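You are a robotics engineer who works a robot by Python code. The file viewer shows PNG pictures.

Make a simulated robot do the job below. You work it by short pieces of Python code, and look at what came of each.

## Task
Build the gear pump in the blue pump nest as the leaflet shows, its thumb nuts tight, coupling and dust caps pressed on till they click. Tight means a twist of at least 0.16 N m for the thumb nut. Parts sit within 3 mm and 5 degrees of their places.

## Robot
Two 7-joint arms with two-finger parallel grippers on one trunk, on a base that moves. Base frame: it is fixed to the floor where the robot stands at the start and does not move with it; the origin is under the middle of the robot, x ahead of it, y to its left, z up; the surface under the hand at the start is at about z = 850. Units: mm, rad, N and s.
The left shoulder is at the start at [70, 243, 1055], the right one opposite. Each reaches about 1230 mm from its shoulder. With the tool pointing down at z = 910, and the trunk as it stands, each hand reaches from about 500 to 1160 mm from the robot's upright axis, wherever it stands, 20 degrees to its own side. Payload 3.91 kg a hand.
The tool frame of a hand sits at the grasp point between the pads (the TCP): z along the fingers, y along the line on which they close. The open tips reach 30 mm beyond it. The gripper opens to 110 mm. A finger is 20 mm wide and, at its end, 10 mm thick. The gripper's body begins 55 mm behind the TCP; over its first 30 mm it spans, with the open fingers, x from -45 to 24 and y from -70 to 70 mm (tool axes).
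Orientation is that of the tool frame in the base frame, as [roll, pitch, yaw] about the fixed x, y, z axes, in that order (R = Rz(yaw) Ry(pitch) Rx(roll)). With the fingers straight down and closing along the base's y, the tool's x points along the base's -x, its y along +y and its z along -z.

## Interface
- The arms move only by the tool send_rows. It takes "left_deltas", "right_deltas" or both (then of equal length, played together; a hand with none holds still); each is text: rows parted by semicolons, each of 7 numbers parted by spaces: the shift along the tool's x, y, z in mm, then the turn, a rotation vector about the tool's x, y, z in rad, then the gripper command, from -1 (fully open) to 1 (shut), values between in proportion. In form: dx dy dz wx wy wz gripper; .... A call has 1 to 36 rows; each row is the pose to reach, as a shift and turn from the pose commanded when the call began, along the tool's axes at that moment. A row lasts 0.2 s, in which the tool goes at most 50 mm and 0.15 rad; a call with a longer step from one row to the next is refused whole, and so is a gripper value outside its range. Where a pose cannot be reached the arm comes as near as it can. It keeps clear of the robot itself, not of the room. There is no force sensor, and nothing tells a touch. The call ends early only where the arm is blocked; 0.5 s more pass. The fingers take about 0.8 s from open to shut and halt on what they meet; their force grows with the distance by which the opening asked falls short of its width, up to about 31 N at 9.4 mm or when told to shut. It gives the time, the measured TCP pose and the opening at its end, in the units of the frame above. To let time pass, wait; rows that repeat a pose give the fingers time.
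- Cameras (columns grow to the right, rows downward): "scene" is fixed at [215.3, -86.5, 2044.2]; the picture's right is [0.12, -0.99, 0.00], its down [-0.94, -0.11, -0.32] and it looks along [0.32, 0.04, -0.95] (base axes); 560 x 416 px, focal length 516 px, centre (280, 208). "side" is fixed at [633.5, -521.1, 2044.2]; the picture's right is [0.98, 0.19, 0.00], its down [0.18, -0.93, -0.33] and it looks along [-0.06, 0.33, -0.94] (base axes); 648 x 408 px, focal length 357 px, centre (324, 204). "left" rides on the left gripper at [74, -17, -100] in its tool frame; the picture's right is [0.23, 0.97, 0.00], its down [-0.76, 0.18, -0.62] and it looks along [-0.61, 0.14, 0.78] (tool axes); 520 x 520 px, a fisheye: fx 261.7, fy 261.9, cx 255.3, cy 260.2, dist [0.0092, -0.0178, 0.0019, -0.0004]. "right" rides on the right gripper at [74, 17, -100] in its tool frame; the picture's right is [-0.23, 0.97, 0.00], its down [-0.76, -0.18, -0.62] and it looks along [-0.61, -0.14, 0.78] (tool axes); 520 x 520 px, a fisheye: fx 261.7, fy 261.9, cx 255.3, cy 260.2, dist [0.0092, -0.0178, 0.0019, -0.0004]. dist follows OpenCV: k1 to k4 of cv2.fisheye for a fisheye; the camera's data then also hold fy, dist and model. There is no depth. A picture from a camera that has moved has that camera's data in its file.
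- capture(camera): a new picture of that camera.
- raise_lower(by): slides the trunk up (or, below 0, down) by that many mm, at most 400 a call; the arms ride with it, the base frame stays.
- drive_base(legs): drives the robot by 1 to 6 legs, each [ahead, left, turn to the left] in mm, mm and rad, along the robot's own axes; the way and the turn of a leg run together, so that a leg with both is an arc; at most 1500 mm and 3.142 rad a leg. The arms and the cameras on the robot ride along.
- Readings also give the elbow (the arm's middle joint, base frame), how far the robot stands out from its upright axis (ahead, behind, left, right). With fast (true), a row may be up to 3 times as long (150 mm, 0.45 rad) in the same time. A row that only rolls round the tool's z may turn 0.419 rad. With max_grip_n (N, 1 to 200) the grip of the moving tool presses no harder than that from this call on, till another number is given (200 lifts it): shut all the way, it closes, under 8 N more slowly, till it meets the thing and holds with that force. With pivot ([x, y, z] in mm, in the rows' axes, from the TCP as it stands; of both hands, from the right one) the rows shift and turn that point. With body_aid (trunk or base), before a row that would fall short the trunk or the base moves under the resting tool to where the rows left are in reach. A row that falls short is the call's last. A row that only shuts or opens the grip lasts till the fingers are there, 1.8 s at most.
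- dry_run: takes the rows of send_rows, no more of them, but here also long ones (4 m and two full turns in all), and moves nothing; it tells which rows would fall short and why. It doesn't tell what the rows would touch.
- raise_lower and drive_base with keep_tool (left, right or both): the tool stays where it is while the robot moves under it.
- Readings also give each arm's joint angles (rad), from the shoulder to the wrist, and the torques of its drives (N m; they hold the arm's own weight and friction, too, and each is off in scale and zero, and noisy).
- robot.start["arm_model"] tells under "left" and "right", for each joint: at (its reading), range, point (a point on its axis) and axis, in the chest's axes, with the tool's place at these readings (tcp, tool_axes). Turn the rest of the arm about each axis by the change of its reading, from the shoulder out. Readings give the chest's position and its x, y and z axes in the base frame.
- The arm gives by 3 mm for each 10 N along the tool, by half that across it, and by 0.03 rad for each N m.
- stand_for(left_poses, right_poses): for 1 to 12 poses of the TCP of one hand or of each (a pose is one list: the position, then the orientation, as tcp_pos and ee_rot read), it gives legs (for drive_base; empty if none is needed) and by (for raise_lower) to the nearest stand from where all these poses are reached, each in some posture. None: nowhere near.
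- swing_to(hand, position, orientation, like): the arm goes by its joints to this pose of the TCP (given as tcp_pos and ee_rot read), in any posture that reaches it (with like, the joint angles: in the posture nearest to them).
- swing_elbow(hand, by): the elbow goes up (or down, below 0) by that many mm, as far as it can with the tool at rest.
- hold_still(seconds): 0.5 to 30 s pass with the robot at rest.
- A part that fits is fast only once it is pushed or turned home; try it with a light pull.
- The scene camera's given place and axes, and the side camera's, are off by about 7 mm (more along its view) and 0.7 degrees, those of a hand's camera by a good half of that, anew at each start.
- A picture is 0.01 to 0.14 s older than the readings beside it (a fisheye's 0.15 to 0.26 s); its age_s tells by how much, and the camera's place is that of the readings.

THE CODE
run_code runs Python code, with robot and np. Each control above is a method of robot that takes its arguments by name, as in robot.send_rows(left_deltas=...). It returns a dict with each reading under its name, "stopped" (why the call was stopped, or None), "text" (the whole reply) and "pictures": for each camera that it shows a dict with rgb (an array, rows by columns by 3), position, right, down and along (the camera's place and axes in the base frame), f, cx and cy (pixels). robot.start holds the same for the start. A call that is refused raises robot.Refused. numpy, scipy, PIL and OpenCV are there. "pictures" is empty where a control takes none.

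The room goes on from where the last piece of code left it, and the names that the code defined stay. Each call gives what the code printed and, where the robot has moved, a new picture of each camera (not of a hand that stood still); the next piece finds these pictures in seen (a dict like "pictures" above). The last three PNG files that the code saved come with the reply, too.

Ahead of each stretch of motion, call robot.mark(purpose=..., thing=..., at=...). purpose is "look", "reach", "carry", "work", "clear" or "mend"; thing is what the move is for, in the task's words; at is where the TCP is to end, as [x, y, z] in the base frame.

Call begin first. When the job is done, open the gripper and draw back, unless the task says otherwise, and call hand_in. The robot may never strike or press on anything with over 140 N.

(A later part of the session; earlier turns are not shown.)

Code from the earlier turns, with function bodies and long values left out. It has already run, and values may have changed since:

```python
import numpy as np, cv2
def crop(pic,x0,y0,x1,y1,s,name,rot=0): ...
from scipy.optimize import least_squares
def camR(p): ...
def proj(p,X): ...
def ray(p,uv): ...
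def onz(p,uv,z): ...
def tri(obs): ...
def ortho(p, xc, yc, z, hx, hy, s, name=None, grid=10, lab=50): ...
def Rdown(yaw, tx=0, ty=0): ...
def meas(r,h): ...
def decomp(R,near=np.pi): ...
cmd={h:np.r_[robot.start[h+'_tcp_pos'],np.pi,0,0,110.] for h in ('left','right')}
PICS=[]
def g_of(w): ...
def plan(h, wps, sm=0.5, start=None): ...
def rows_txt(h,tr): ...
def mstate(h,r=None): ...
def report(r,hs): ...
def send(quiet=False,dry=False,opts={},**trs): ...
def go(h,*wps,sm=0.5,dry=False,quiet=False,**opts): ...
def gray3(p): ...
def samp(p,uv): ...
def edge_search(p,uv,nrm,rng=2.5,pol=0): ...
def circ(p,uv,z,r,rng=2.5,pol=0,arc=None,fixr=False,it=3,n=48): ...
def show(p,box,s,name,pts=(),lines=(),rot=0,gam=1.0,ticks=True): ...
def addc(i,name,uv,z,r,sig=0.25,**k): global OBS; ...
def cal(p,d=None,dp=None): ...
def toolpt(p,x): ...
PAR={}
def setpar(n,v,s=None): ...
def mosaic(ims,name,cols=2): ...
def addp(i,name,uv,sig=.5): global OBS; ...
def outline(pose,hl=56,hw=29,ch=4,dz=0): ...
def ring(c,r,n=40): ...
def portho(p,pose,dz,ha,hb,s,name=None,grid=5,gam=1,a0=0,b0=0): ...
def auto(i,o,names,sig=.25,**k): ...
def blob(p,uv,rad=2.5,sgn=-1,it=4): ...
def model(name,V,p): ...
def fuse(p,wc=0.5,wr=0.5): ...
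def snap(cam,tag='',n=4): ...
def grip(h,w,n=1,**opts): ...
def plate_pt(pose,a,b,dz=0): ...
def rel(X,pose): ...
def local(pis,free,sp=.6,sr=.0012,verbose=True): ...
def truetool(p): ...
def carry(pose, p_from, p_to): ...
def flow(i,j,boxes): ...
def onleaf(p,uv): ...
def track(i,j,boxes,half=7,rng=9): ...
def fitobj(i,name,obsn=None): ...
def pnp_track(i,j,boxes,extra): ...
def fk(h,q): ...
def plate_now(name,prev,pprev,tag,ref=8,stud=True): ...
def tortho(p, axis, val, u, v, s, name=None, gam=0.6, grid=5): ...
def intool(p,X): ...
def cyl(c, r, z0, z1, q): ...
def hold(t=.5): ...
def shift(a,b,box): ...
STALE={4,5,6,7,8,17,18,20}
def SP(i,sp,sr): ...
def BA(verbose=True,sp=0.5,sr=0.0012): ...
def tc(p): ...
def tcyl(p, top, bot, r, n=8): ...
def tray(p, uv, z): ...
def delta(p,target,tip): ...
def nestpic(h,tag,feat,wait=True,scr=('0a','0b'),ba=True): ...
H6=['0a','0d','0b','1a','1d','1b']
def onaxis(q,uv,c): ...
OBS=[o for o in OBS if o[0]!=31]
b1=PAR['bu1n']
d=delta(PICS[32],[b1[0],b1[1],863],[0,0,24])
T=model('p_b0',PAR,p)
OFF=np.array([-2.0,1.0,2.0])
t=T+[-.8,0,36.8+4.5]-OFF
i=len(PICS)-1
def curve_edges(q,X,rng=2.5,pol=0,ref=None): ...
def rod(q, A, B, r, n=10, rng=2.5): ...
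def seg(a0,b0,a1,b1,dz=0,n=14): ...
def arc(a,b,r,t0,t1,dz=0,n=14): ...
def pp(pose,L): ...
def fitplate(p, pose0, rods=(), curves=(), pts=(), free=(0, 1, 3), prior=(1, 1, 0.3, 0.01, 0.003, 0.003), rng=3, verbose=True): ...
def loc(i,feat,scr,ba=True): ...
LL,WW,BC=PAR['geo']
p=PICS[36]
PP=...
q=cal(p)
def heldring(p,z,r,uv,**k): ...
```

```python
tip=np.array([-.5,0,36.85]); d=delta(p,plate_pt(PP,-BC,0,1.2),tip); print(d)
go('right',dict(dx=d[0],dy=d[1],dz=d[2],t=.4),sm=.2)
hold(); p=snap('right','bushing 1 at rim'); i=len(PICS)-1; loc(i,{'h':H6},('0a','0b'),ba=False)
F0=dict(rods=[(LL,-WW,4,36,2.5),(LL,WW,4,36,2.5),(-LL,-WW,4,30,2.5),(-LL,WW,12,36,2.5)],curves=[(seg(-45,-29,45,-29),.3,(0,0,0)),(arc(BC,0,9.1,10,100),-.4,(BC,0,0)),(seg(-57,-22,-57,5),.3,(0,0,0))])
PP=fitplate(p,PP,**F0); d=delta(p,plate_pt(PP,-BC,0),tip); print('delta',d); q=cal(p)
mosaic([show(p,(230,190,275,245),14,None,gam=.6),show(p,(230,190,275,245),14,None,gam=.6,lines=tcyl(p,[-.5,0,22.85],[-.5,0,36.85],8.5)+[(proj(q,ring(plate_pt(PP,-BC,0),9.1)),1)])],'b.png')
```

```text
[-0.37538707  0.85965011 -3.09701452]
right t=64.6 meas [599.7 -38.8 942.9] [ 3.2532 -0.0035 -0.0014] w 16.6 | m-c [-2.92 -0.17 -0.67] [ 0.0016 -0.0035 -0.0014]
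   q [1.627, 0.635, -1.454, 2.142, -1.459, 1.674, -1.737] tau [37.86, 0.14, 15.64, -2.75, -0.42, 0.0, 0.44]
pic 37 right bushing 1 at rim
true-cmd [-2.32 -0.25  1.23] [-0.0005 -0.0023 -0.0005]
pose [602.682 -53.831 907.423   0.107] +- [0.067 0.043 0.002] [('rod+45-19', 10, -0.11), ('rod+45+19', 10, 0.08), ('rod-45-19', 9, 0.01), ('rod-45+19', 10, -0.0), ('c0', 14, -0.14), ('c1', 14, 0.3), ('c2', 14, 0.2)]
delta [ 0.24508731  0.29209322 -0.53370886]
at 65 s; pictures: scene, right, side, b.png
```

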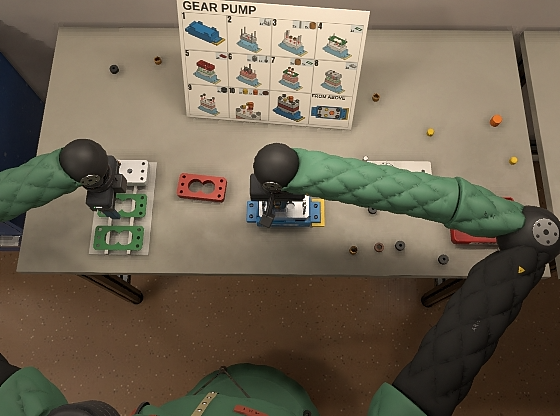

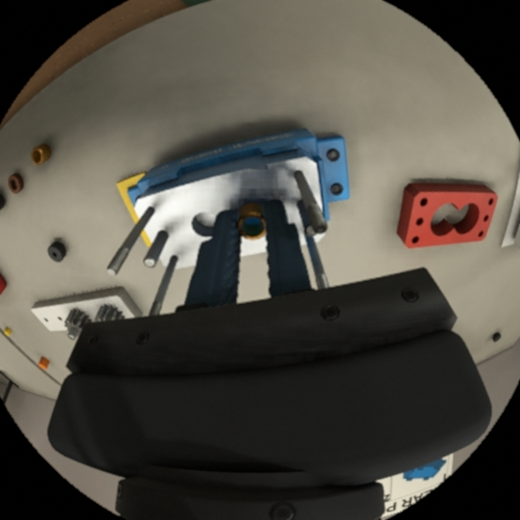

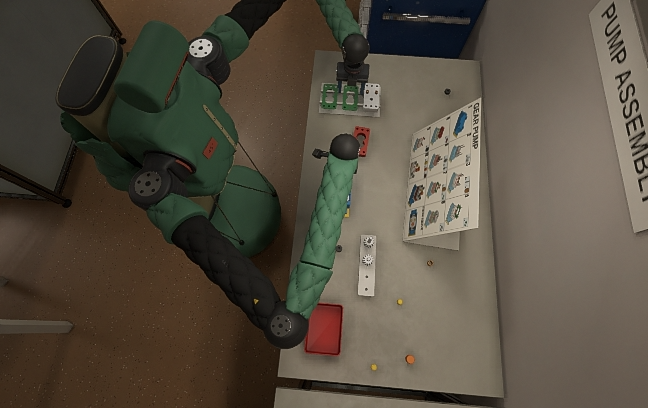

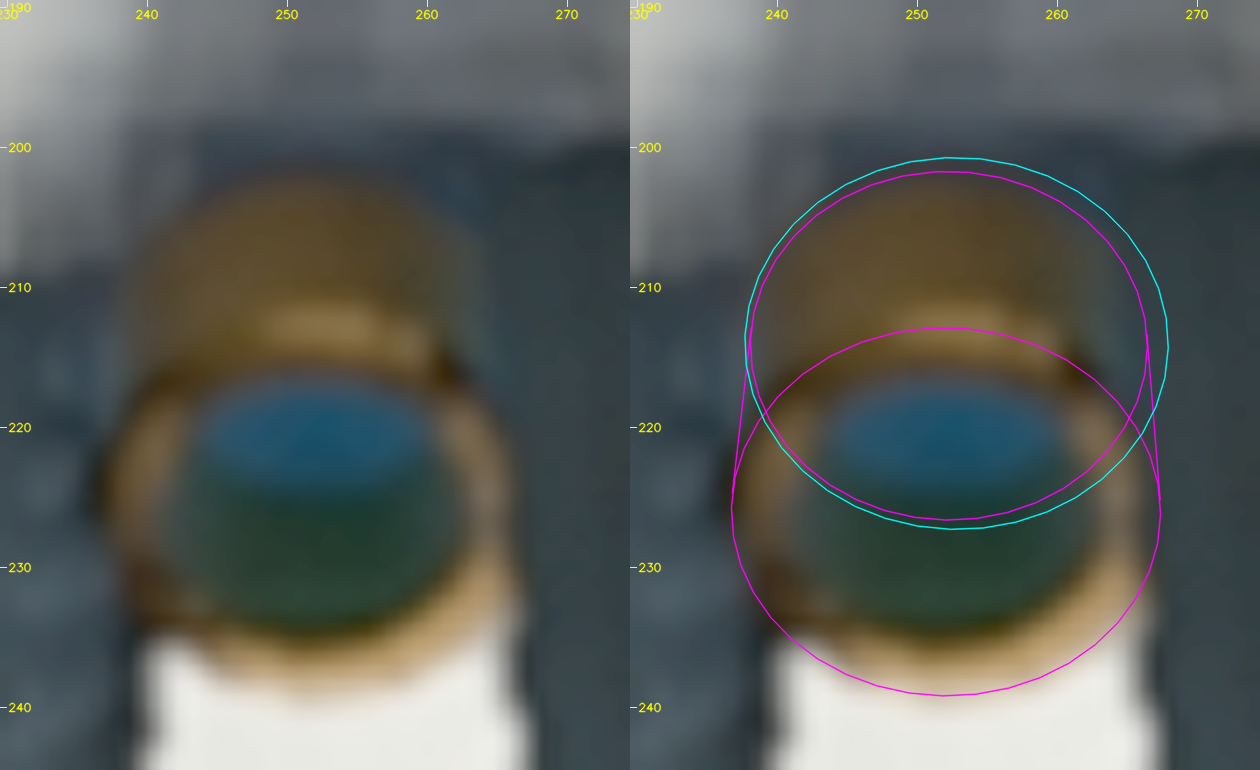

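```python
r=go('right',dict(dx=.2,dy=.25,t=.2),dict(dz=-6.4,v=14),sm=.2)
m=mstate('right')-cmd['right']; print(m)
p=snap('right','bushing 1 in (stale)'); STALE.add(len(PICS)-1)
a=show(p,(225,190,280,245),11,None,gam=.6)
print('bushing shift in hand',shift(PICS[-2],p,(244,226,262,243)))
if m[2]<3.2:
    robot.mark(purpose='clear',thing='bushing',at=[601,-39,960])
    grip('right',26); p=snap('right','bushing 1 released'); STALE.add(len(PICS)-1)
mosaic([a,show(p,(225,190,280,245),11,None,gam=.6)],'a.png')
```

```text
right t=66.4 meas [600.4 -37.6 940.1] [ 3.2532 -0.0035 -0.0014] w 16.6 | m-c [-2.42  0.78  2.93] [ 0.0016 -0.0035 -0.0014]
   q [1.621, 0.635, -1.457, 2.142, -1.466, 1.67, -1.737] tau [37.41, 0.24, 16.09, -2.57, -0.52, -0.12, 0.42]
[-2.41725191  0.78473598  2.92620217  0.00159086 -0.00345895 -0.00139386 16.6       ]
pic 38 right bushing 1 in (stale)
bushing shift in hand [ 0.07 -0.21]
right t=67.2 meas [600.5 -38.  939.8] [ 3.2532 -0.0037  0.0006] w 25.5 | m-c [-2.32  0.38  2.63] [ 0.0016 -0.0037  0.0006]
   q [1.621, 0.635, -1.457, 2.142, -1.466, 1.672, -1.737] tau [38.81, -0.63, 16.11, -2.82, -0.4, -0.04, 0.5]
pic 39 right bushing 1 released
at 67 s; pictures: scene, right, side, a.png
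```

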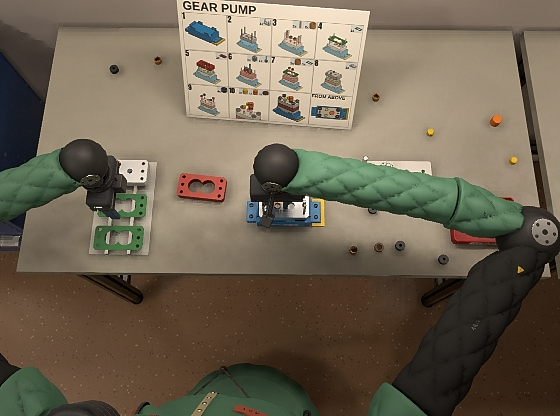

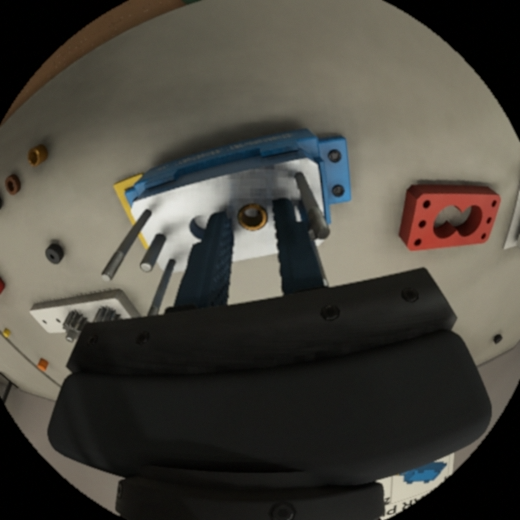

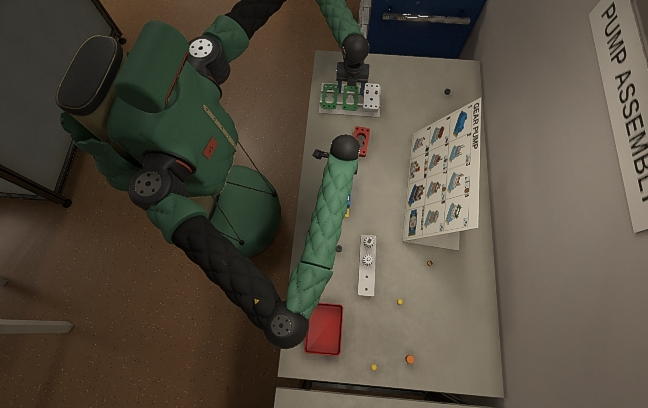

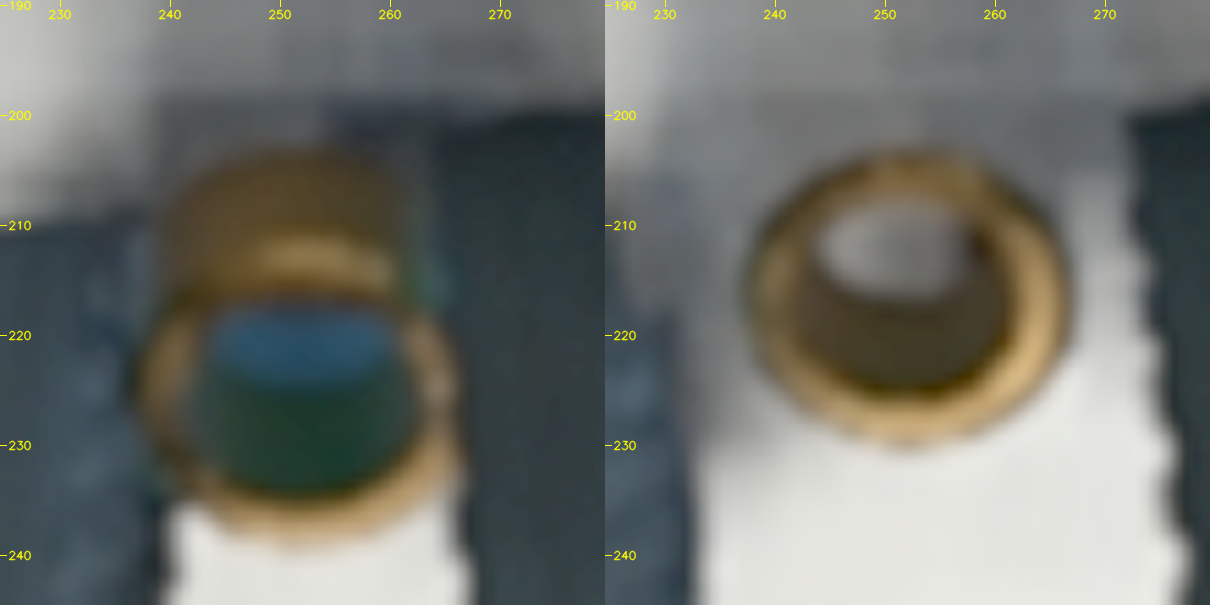

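```python
b2=PAR['bu2']; OFF=np.array([-2.0,0.2,1.8])
robot.mark(purpose='reach',thing='bushing',at=[b2[0],b2[1],887])
t=np.array([b2[0],b2[1],b2[2]+23])-OFF
go('right',dict(z=958,v=90),dict(p=[545,-52,960],w=30,v=150),dict(p=[t[0],t[1],925]),dict(z=t[2],v=70))
hold(); p=snap('right','at bushing 2'); i=len(PICS)-1
addc(i,'bu2',PAR['bu2'],PAR['bu2'][2],6.2,.3,rng=4,pol=1); addc(i,'seal',PAR['seal'],PAR['seal'][2],10.5,.4,rng=3); addc(i,'nut2',PAR['nut2'],PAR['nut2'][2],3.2,.4,rng=3,pol=1)
BA(['bu2','seal','nut2']); tc(p); print(intool(p,PAR['bu2'])); q=cal(p)
show(p,(70,170,300,290),6,'b.png',gam=.7,lines=cyl(PAR['bu2'],8.5,PAR['bu2'][2]-14,PAR['bu2'][2],q),pts=[o[2] for o in OBS if o[0]==i]);
```

```text
right t=70.6 meas [ 529.4 -227.1  885.8] [ 3.2522  0.0006 -0.0019] w 29.7 | m-c [-1.76 -1.01  1.63] [ 0.0006  0.0006 -0.0019]
   q [1.532, 1.075, -1.461, 2.391, -1.536, 1.634, -1.936] tau [27.19, 0.93, 13.31, -2.31, -0.37, -0.05, 0.5]
pic 40 right at bushing 2
40 bu2 [255.2  222.78] [ 528.6  -225.67  862.97] r 6.22 rms 0.05
40 seal [166.26 248.91] [ 544.15 -286.06  855.36] r 10.91 rms 0.13
40 nut2 [108.98 271.89] [ 552.16 -333.52  863.03] r 3.00 rms 0.08
cost 185.9 n 640
nut2 [ 551.986 -333.739  863.322] +- [0.462 0.454 0.743]
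seal [ 544.004 -286.209  855.517] +- [0.409 0.385 0.682]
bu2 [ 529.093 -225.964  862.725] +- [0.354 0.306 0.633]
left [-5.1329 -3.3717  5.7132 -0.0027  0.0001  0.0026] +- [0.3131 0.2827 0.4964 0.0015 0.0015 0.0012]
right [-2.1486  1.661  -2.3691 -0.0033  0.0049  0.0058] +- [0.3139 0.2192 0.4843 0.0011 0.0014 0.0009]
 pic 36 rms 0.10 [ 0.6384  0.0324 -0.5025 -0.0008 -0.0001 -0.0009] []
 pic 37 rms 0.09 [-0.0199 -0.3262  0.6713  0.0009 -0.0003 -0.0004] []
 pic 40 rms 0.17 [ 0.1176 -0.2397  0.1306  0.0001  0.     -0.0004] []
true-cmd [-1.43 -1.82  2.78] [ 0.0007 -0.0001 -0.0016]
[ 0.45876835  2.00767621 24.21805567]
at 71 s; pictures: scene, right, side, b.png
```

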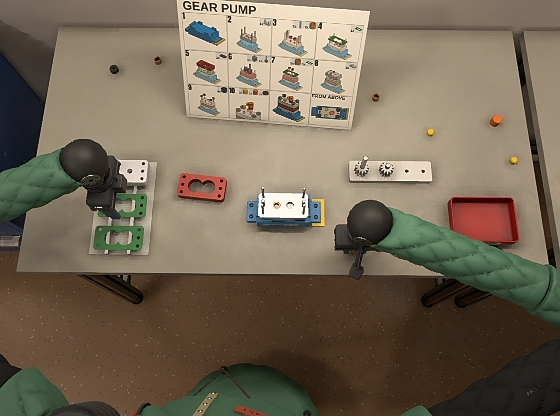

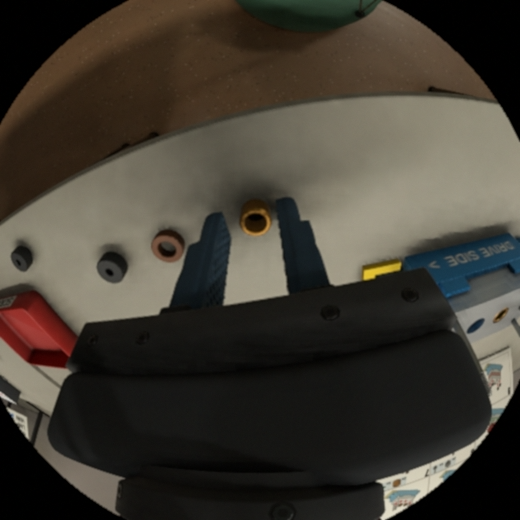

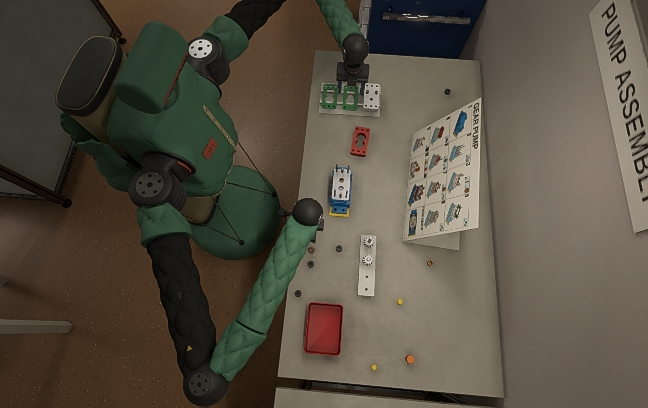

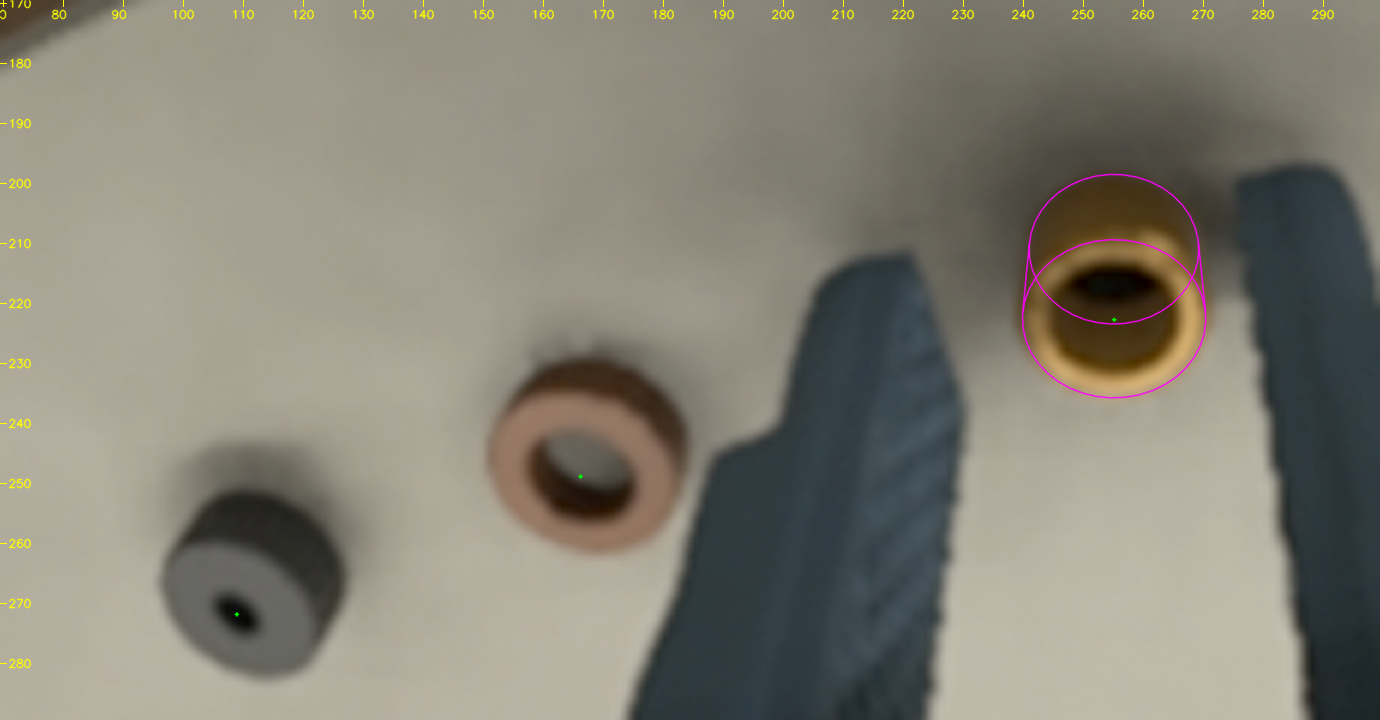

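```python
grip('right',0)
T=plate_pt(PP,BC,0)
robot.mark(purpose='carry',thing='bushing',at=[T[0],T[1],939])
OFF=np.array([-2.3,0.3,1.8]); t=T+[.4,0,38.2+4]-OFF
go('right',dict(z=915,v=130),dict(p=[538,-85,962]),dict(p=[t[0],t[1],962],v=130),dict(z=t[2],v=40),sm=.4)
hold(); p=snap('right','bushing 2 over bore'); i=len(PICS)-1; loc(i,{'h':['1a','1d','1b']},('0a','0b'),ba=False)
F1=dict(rods=[(LL,-WW,4,36,2.5),(-LL,-WW,4,36,2.5),(-LL,WW,4,36,2.5)],curves=[(seg(-45,-29,45,-29),.3,(0,0,0)),(seg(57,-22,57,-5),.3,(0,0,0)),(seg(-57,-22,-57,20),.3,(0,0,0))])
PP=fitplate(p,PP,**F1); q=cal(p)
h1=heldring(p,24.2,8.5,(252,223),rng=2,arc=(-50,50),fixr=True); print(h1)
tip=np.array([h1[0][0],0,38.2]); d=delta(p,plate_pt(PP,BC,0),tip); print('delta',d)
show(p,(130,110,430,320),4.5,'a.png',gam=.8,pts=list(fitplate.pts)+[o[2] for o in OBS if o[0]==i],lines=[proj(q,outline(PP,57,29,5))]+[proj(q,ring(plate_pt(PP,a,0),9.1)) for a in (-BC,BC)])
mosaic([show(p,(230,190,275,245),14,None,gam=.6),show(p,(230,190,275,245),14,None,gam=.6,lines=tcyl(p,tip-[0,0,14],tip,8.5)+[(proj(q,ring(plate_pt(PP,BC,0),9.1)),1)])],'b.png')
```

```text
right t=72.1 meas [ 528.8 -226.6  887.2] [ 3.2522 -0.0014 -0.0022] w 16.9 | m-c [-2.36 -0.51  3.03] [ 0.0006 -0.0014 -0.0022]
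   q [1.534, 1.073, -1.459, 2.391, -1.534, 1.635, -1.934] tau [26.68, 0.74, 13.97, -1.87, -0.51, -0.15, 0.57]
right t=74.9 meas [605.1 -68.6 949. ] [ 3.2522 -0.0014 -0.0022] w 16.9 | m-c [-1.91  0.74  1.18] [ 0.0006 -0.0014 -0.0022]
   q [1.623, 0.693, -1.438, 2.152, -1.454, 1.686, -1.784] tau [36.95, -0.41, 15.89, -2.94, -0.32, -0.17, 0.47]
pic 41 right bushing 2 over bore
true-cmd [-1.54  0.26  2.32] [-0.     -0.0007 -0.002 ]
pose [602.225 -52.581 907.423   0.107] +- [0.052 0.066 0.002] [('rod+45-19', 10, 0.02), ('rod-45-19', 9, -0.01), ('rod-45+19', 10, -0.01), ('c0', 13, 0.04), ('c1', 11, 0.16), ('c2', 13, 0.1)]
(array([ 0.70291948,  0.13048175, 24.20051018]), 8.5, 0.060080872760657364)
delta [-0.98491889  1.40148621 -4.51686028]
at 75 s; pictures: scene, right, side, a.png, b.png
```

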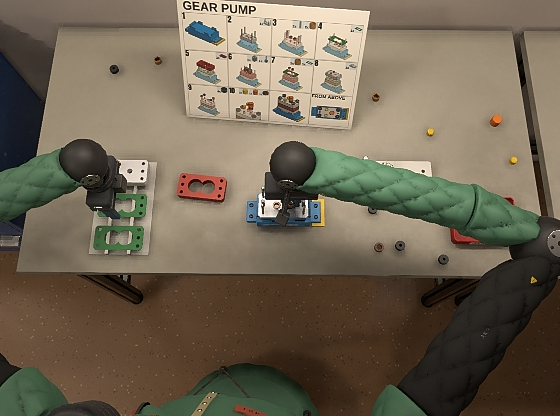

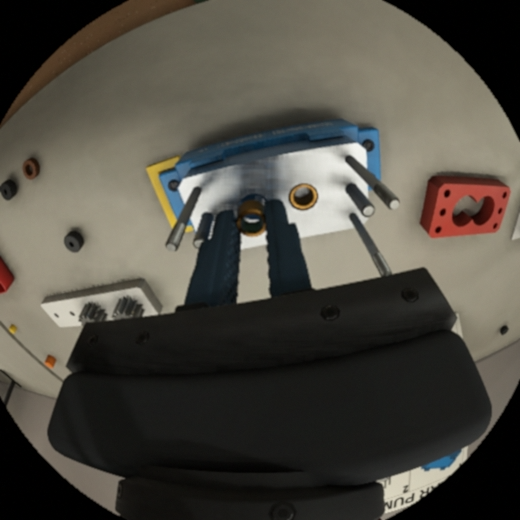

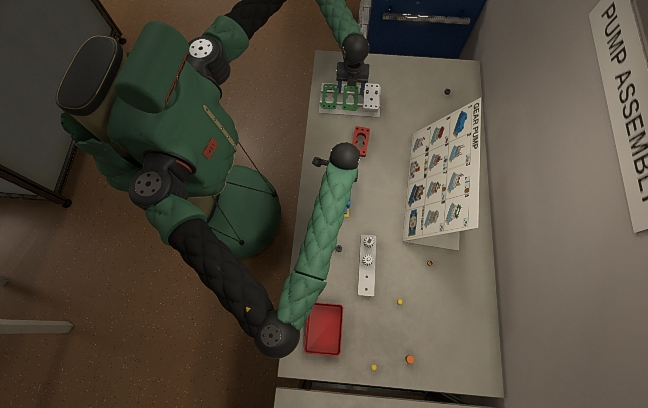

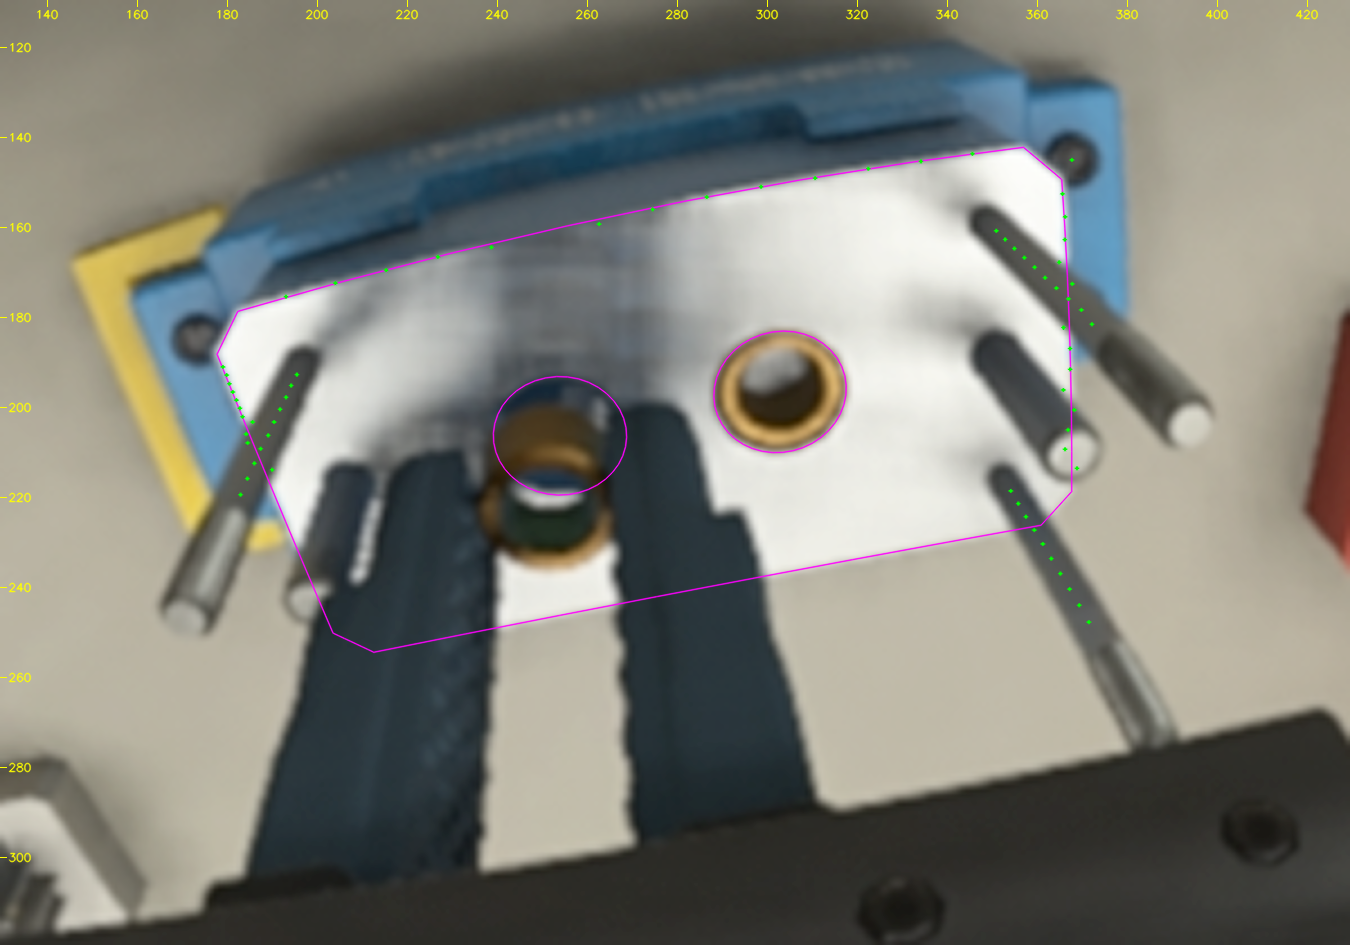

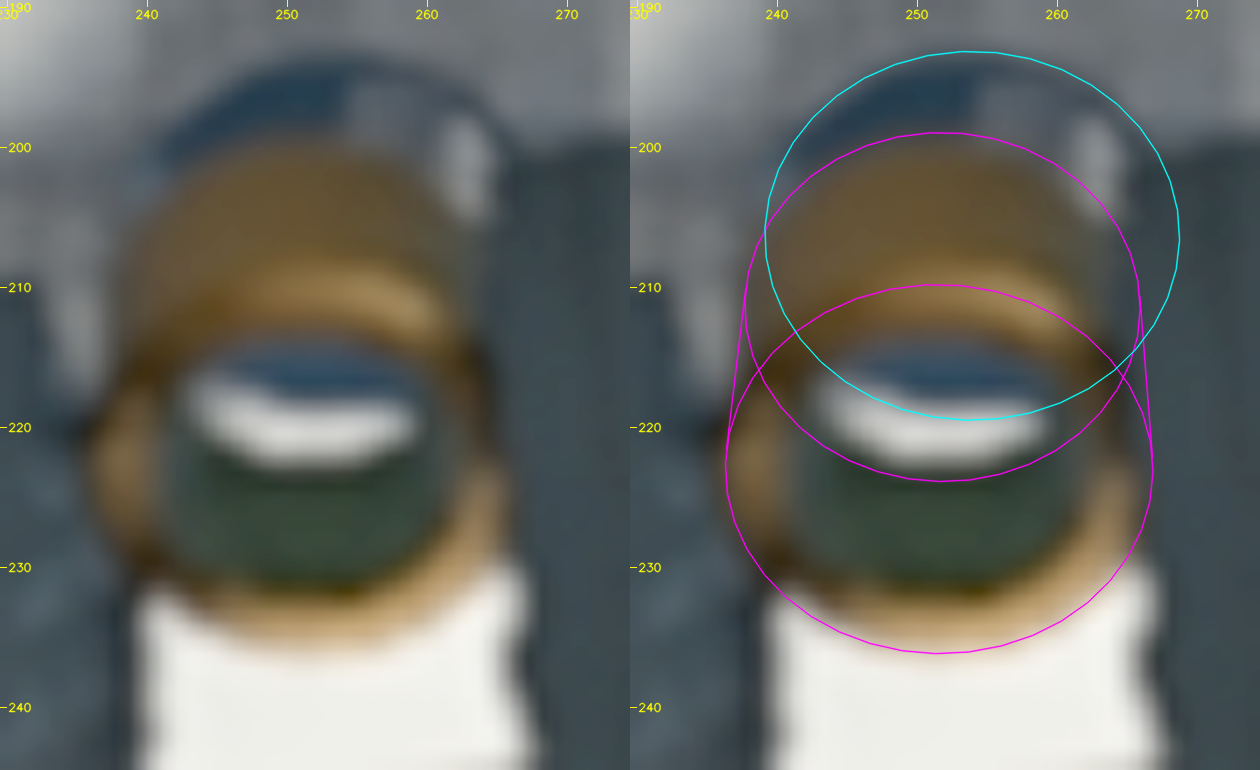

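```python
OBS=[o for o in OBS if not(o[0]==41 and o[1].startswith('ns_'))]
addp(41,'ns_0a',(367.7,145),.4); addp(41,'ns_1a',(173.8,185),.4); BA(['n']); p=PICS[41]; tc(p)
PP=fitplate(p,PP,**F1); d=delta(p,plate_pt(PP,BC,0),tip); print('delta',d)
go('right',dict(dx=d[0],dy=d[1],dz=-2.5,t=.4),dict(dz=d[2]+2.5-7.2,v=12),sm=.2)
hold(); p=snap('right','bushing 2 in'); i=len(PICS)-1; loc(i,{'h':['1a','1d','1b']},(),ba=False)
PP=fitplate(p,PP,**F1); d=delta(p,plate_pt(PP,BC,0),tip); print('delta',d,'shift in hand',shift(PICS[41],p,(244,224,262,241)))
show(p,(225,190,280,245),11,'a.png',gam=.6);
```

```text
cost 187.3 n 650
n [603.527 -53.144 881.975   0.108] +- [0.277 0.176 0.706 0.001]
left [-5.1377 -3.3771  5.7287 -0.0028  0.0001  0.0026] +- [0.3129 0.2825 0.496  0.0015 0.0015 0.0012]
right [-2.1309  1.6799 -2.3901 -0.0032  0.0049  0.0058] +- [0.3124 0.2172 0.4836 0.0011 0.0014 0.0009]
 pic 29 rms 0.30 [-0.0048 -0.2736  0.6603  0.      0.0013  0.0007] [('p_t0b', [0.3, 1.3])]
 pic 37 rms 0.08 [-0.0237 -0.3421  0.6588  0.0009 -0.0003 -0.0004] []
 pic 40 rms 0.17 [ 0.1071 -0.2285  0.1259  0.0001  0.     -0.0004] []
 pic 41 rms 0.10 [ 0.067  -0.0671  0.3052 -0.0001 -0.0001  0.0004] []
true-cmd [-1.32  0.33  2.36] [ 0.0007 -0.0012 -0.002 ]
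pose [602.424 -52.523 907.423   0.108] +- [0.052 0.066 0.002] [('rod+45-19', 10, 0.02), ('rod-45-19', 9, -0.0), ('rod-45+19', 10, -0.01), ('c0', 13, 0.06), ('c1', 11, 0.11), ('c2', 13, 0.09)]
delta [-0.99576331  1.40453354 -4.55884887]
right t=77.1 meas [603.  -67.  939.2] [ 3.2532 -0.0041 -0.0045] w 16.9 | m-c [-3.01  0.93  3.14] [ 0.0016 -0.0041 -0.0045]
   q [1.611, 0.691, -1.445, 2.159, -1.473, 1.679, -1.777] tau [37.27, -1.45, 15.8, -2.4, 0.13, -0.08, 0.52]
pic 42 right bushing 2 in
true-cmd [-1.68  0.49  3.96] [ 0.0008 -0.0034 -0.0035]
pose [602.412 -52.783 907.423   0.108] +- [0.052 0.067 0.002] [('rod+45-19', 10, 0.04), ('rod-45-19', 8, -0.04), ('rod-45+19', 10, -0.02), ('c0', 12, 0.38), ('c1', 11, -0.32), ('c2', 12, -0.13)]
delta [ 0.29630272 -0.33518577  5.60150753] shift in hand [-0.37 -0.33]
at 78 s; pictures: scene, right, side, a.png
```

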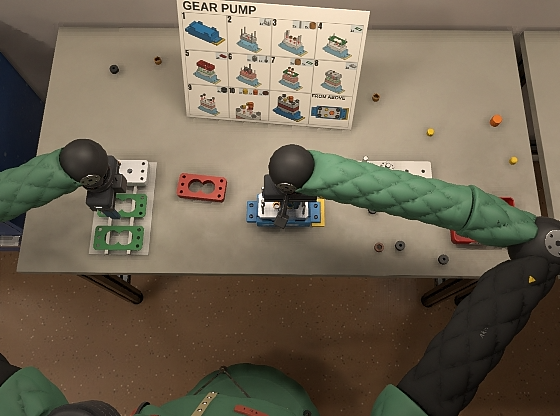

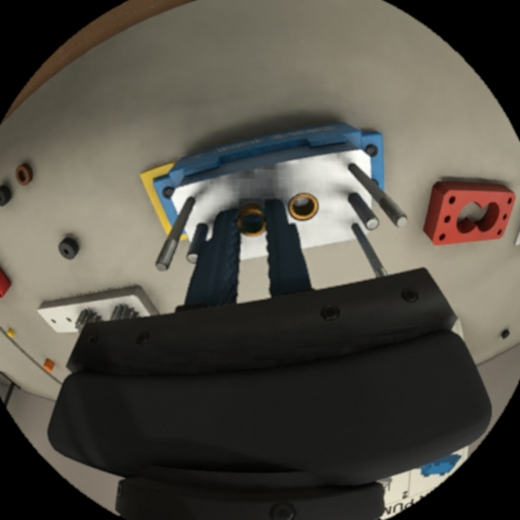

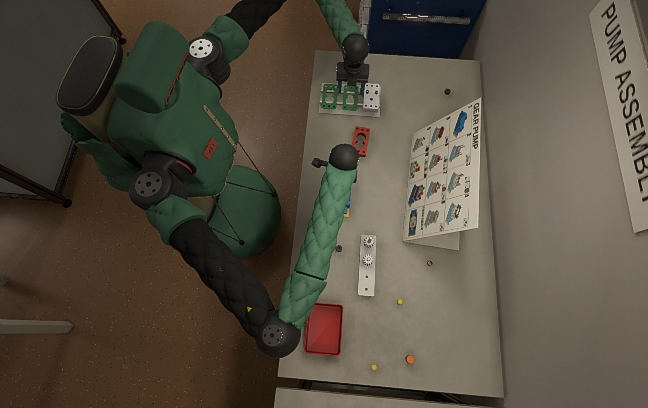

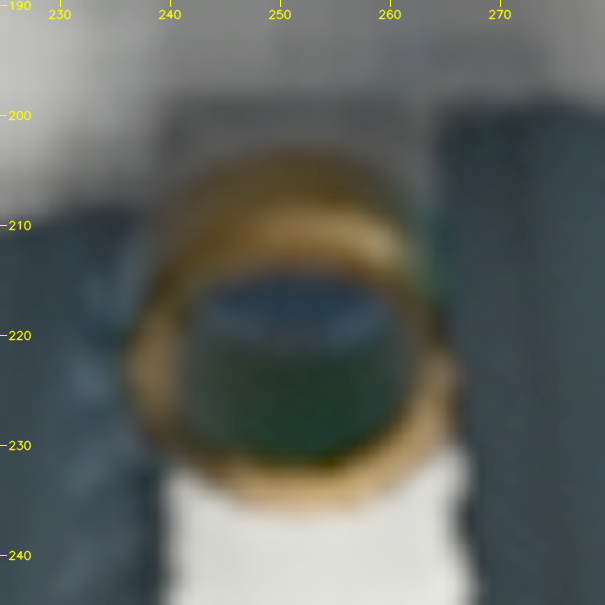

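```python
robot.mark(purpose='clear',thing='bushing',at=[604,-68,1005])
grip('right',26); p=snap('right','bushing 2 released'); STALE.add(len(PICS)-1)
show(p,(215,175,335,250),10,'a.png',gam=.7)
g2=PAR['g2']; d=delta(PICS[22],g2[:3],[0,0,26]); print(d)
robot.mark(purpose='reach',thing='gasket',at=[g2[0],g2[1],892])
I_=PAR['idl']
tr=plan('right',[dict(dz=22,v=90),dict(z=1012,v=170),dict(p=[I_[0]-6,I_[1]+12,1005]),dict(p=[I_[0]+2,I_[1],960],v=110)])
tl=plan('left',[dict(t=1.0),dict(dx=d[0],dy=d[1],dz=-12,yaw=np.pi/2+g2[3]+.004,tx=-.002,ty=-.003,v=40),dict(dz=d[2]+12,v=45)])
send(left=tl,right=tr); hold()
pl=snap('left','at gasket 2'); il=len(PICS)-1; pr=snap('right','above idler'); ir=len(PICS)-1
auto(il,'g2',['0a','0d','0b'],rng=4); auto(il,'c',['0a','0d','0b'],rng=4); auto(il,'g1',['0d','0b'],rng=4)
BA(['g1','g2','c']); tc(pl); print(intool(pl,PAR['g2']),PAR['g2'][3]-(decomp(truetool(pl)[1],1.6)[0]-np.pi/2))
q=cal(pl); show(pl,(80,60,480,330),3.4,'b.png',lines=[proj(q,outline(PAR[o],57,29,5)) for o in ('c','g1','g2')]);
s=snap('scene','step 3 done'); show(s,(240,175,330,235),12,'c.png');
```

```text
right t=78.4 meas [603.4 -66.5 937.5] [ 3.2532 -0.0041 -0.0045] w 25.7 | m-c [-2.61  1.43  1.44] [ 0.0016 -0.0041 -0.0045]
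   q [1.614, 0.689, -1.456, 2.157, -1.475, 1.672, -1.777] tau [38.03, 0.45, 15.8, -3.66, -0.33, -0.04, 0.48]
pic 43 right bushing 2 released
[  1.67723719   3.00295114 -44.59326842]
left t=81.5 meas [573.5 335.1 892.1] [1.682  0.0015 0.0048] w 70.8 | m-c [-1.46  1.49  1.69] [-0.0016  0.0035  0.0078]
   q [1.548, 1.241, -1.463, 2.276, 1.616, -1.642, -0.424] tau [18.65, -2.19, 17.71, -0.04, 0.03, 0.02, 0.15]
right t=81.5 meas [ 733.6 -289.2  962.5] [ 3.2502 -0.0016 -0.0002] w 25.7 | m-c [-2.46 -0.43  2.5 ] [-0.0014 -0.0016 -0.0002]
   q [1.614, 0.965, -1.419, 1.904, -1.492, 1.735, -2.306] tau [35.67, -1.4, 17.49, -2.2, -0.46, 0.0, 0.41]
pic 44 left at gasket 2
pic 45 right above idler
44 g2_0a [239.49 135.94] [546.83 374.73 865.61] r 4.19 rms 0.04
44 g2_0d [280.84 145.63] [566.25 376.71 865.61] r 4.17 rms 0.03
44 g2_0b [319.85 156.17] [585.52 378.92 865.61] r 4.21 rms 0.06
44 c_0a [406.35 196.42] [626.   383.25 885.6 ] r 4.11 rms 0.03
44 c_0d [433.53 207.86] [645.34 385.37 885.6 ] r 4.09 rms 0.04
44 c_0b [455.63 218.11] [664.63 387.45 885.6 ] r 4.09 rms 0.03
44 g1_0d [118.77 120.32] [487.14 368.15 865.46] r 4.19 rms 0.04
44 g1_0b [154.7  123.02] [506.38 370.28 865.46] r 4.15 rms 0.02
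cost 196.3 n 672
g1 [492.552 321.938 865.315   0.111] +- [0.307 0.312 0.62  0.003]
g2 [571.964 330.579 865.454   0.109] +- [0.29  0.286 0.584 0.002]
c [651.459 339.177 885.437   0.108] +- [0.31  0.285 0.561 0.002]
left [-5.1597 -3.364   5.6781 -0.0027  0.0003  0.0024] +- [0.3078 0.2763 0.4932 0.0015 0.0015 0.0011]
right [-2.1551  1.6608 -2.3959 -0.0032  0.0051  0.0056] +- [0.3098 0.2166 0.4823 0.0011 0.0014 0.0008]
 pic 29 rms 0.31 [-0.0713 -0.2504  0.6533  0.      0.0013  0.0008] [('p_t0b', [0.3, 1.3])]
 pic 41 rms 0.10 [-0.0185 -0.0334  0.2884 -0.0001 -0.      0.0004] []
 pic 42 rms 0.05 [ 0.6931 -0.43    0.0166 -0.0002 -0.0003 -0.0008] []
 pic 44 rms 0.08 [ 0.6267 -0.393   0.3355  0.     -0.     -0.0003] []
true-cmd [-0.89  0.03  2.52] [-0.0017  0.0037  0.0071]
[-2.85784202 -2.32432558 27.47338252] -0.0019422354672059272
pic 46 scene step 3 done
at 82 s; pictures: scene, right, left, side, a.png, b.png, c.png
```

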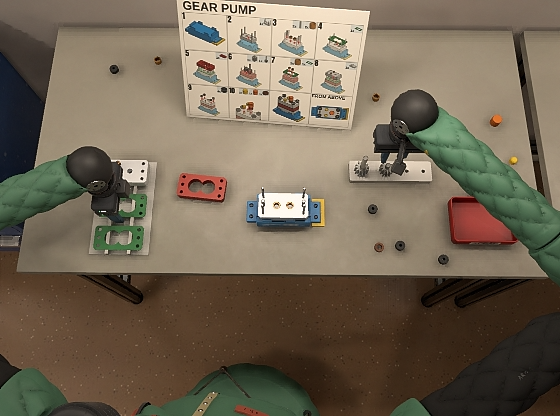

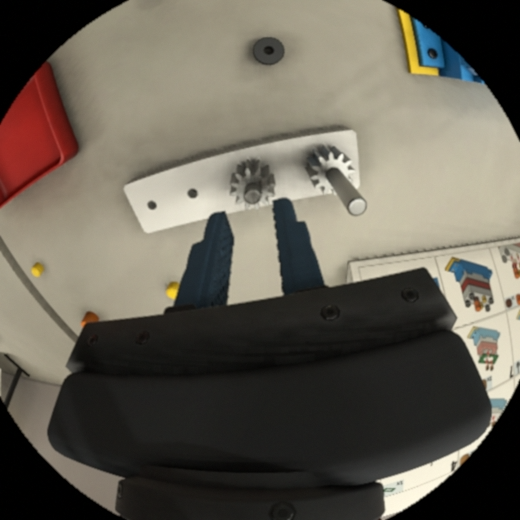

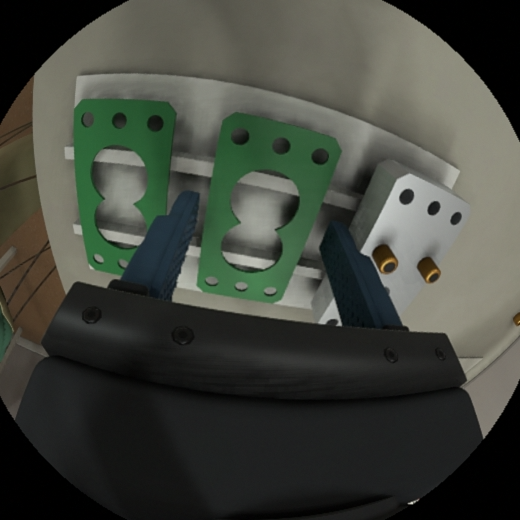

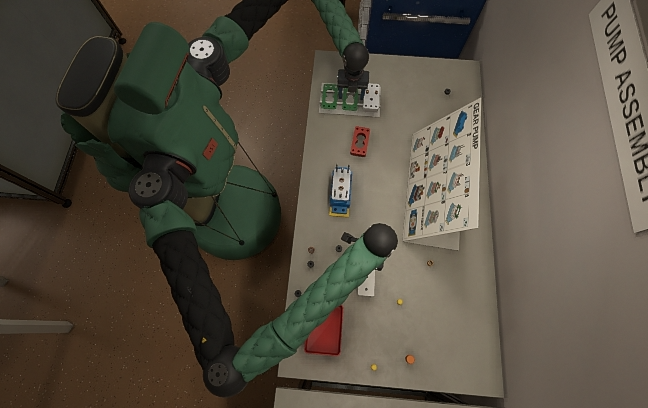

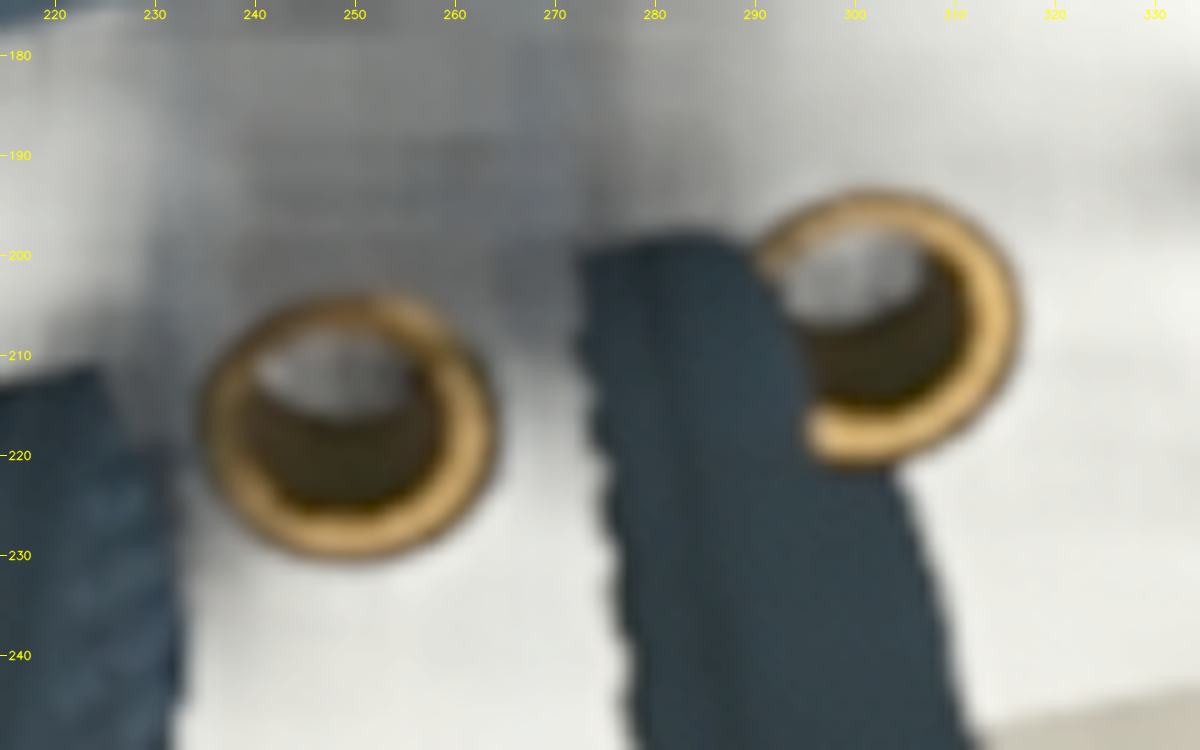

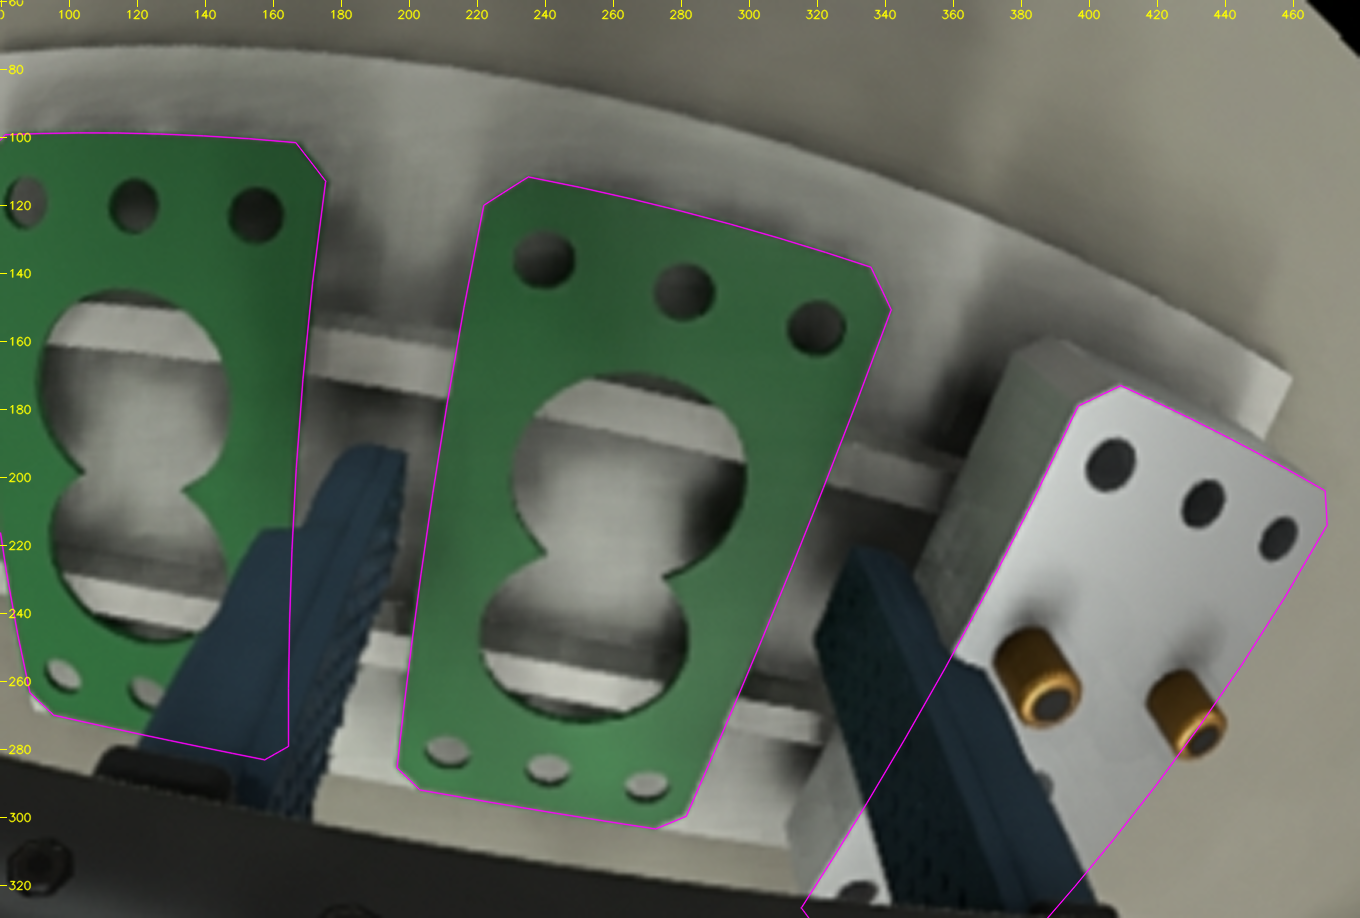

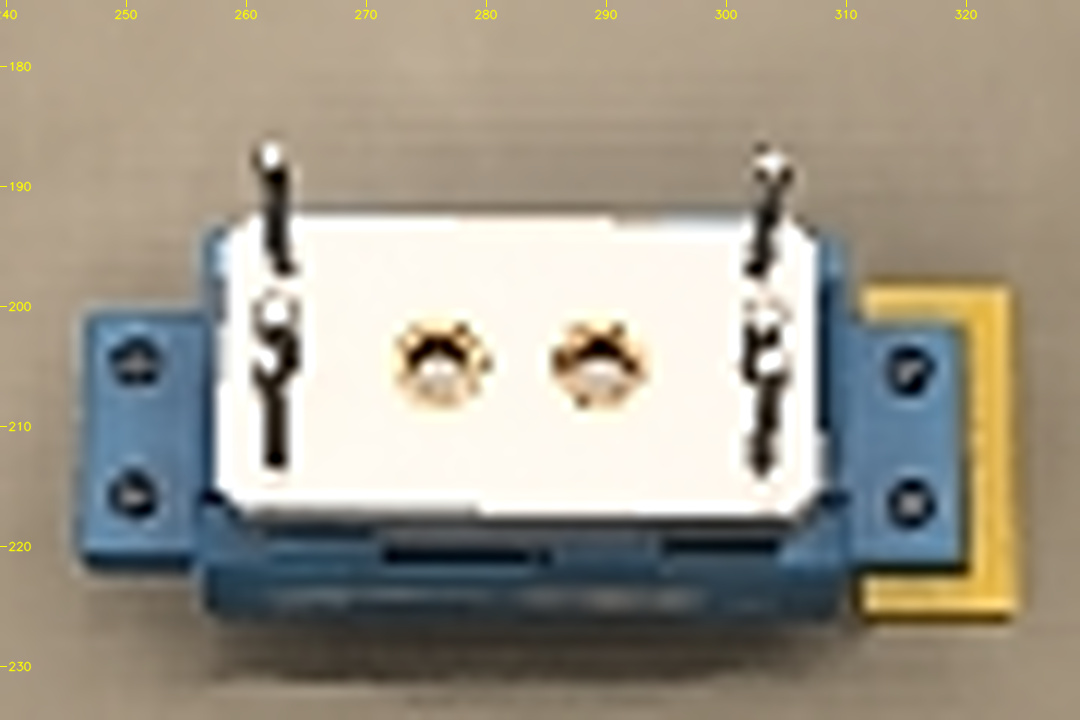

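```python
d=delta(pl,PAR['g2'][:3],[0,0,25.5]); print(d)
go('left',dict(dx=d[0],dy=d[1],dz=d[2],t=.4),sm=.2,quiet=True)
grip('left',0,max_grip_n=16)
robot.mark(purpose='carry',thing='gasket',at=[PP[0],PP[1],938])
OFFL=np.array([-1.,.5,1.5]); t=np.array([PP[0],PP[1],966.6+27.5+7])-OFFL
go('left',dict(dz=25,v=70),dict(x=578,y=270,z=985),dict(p=[597,60,1028]),dict(p=[t[0],t[1],1028],v=150),dict(z=t[2],v=50))
hold(); p=snap('left','gasket over studs'); i=len(PICS)-1; q=cal(p)
SP_=lambda pose,a,b: plate_pt(pose,a*LL,b*WW,PAR['stud'][0])
show(p,(150,20,420,330),4.5,'a.png',gam=.8,pts=[proj(q,SP_(PP,a,b)) for a in (-1,1) for b in (-1,1)]+[proj(q,model(k,PAR,p)) for k in ('ns_0a','ns_0b')]);
```

```text
[-2.0010714  -3.09469718 -1.97041916]
left t=84.1 meas [571.7 330.9 890.2] [ 1.683  -0.0048 -0.0021] w 57.4 | m-c [-1.26  0.39  1.76] [-0.0006 -0.0028  0.0009]
   q [1.541, 1.243, -1.461, 2.283, 1.611, -1.63, -0.419] tau [19.3, -1.45, 18.26, 0.02, 0.03, -0.02, 0.28]
left t=88.9 meas [602.3 -53.7 999.8] [ 1.683  -0.0009 -0.0005] w 57.4 | m-c [-1.11 -0.42  0.2 ] [-0.0007  0.0011  0.0025]
   q [1.702, 0.45, -1.429, 2.03, 1.754, -1.693, 0.138] tau [29.84, -3.2, 20.69, -1.68, 0.07, 0.0, 0.12]
pic 47 left gasket over studs
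at 89 s; pictures: scene, left, side, a.png
```

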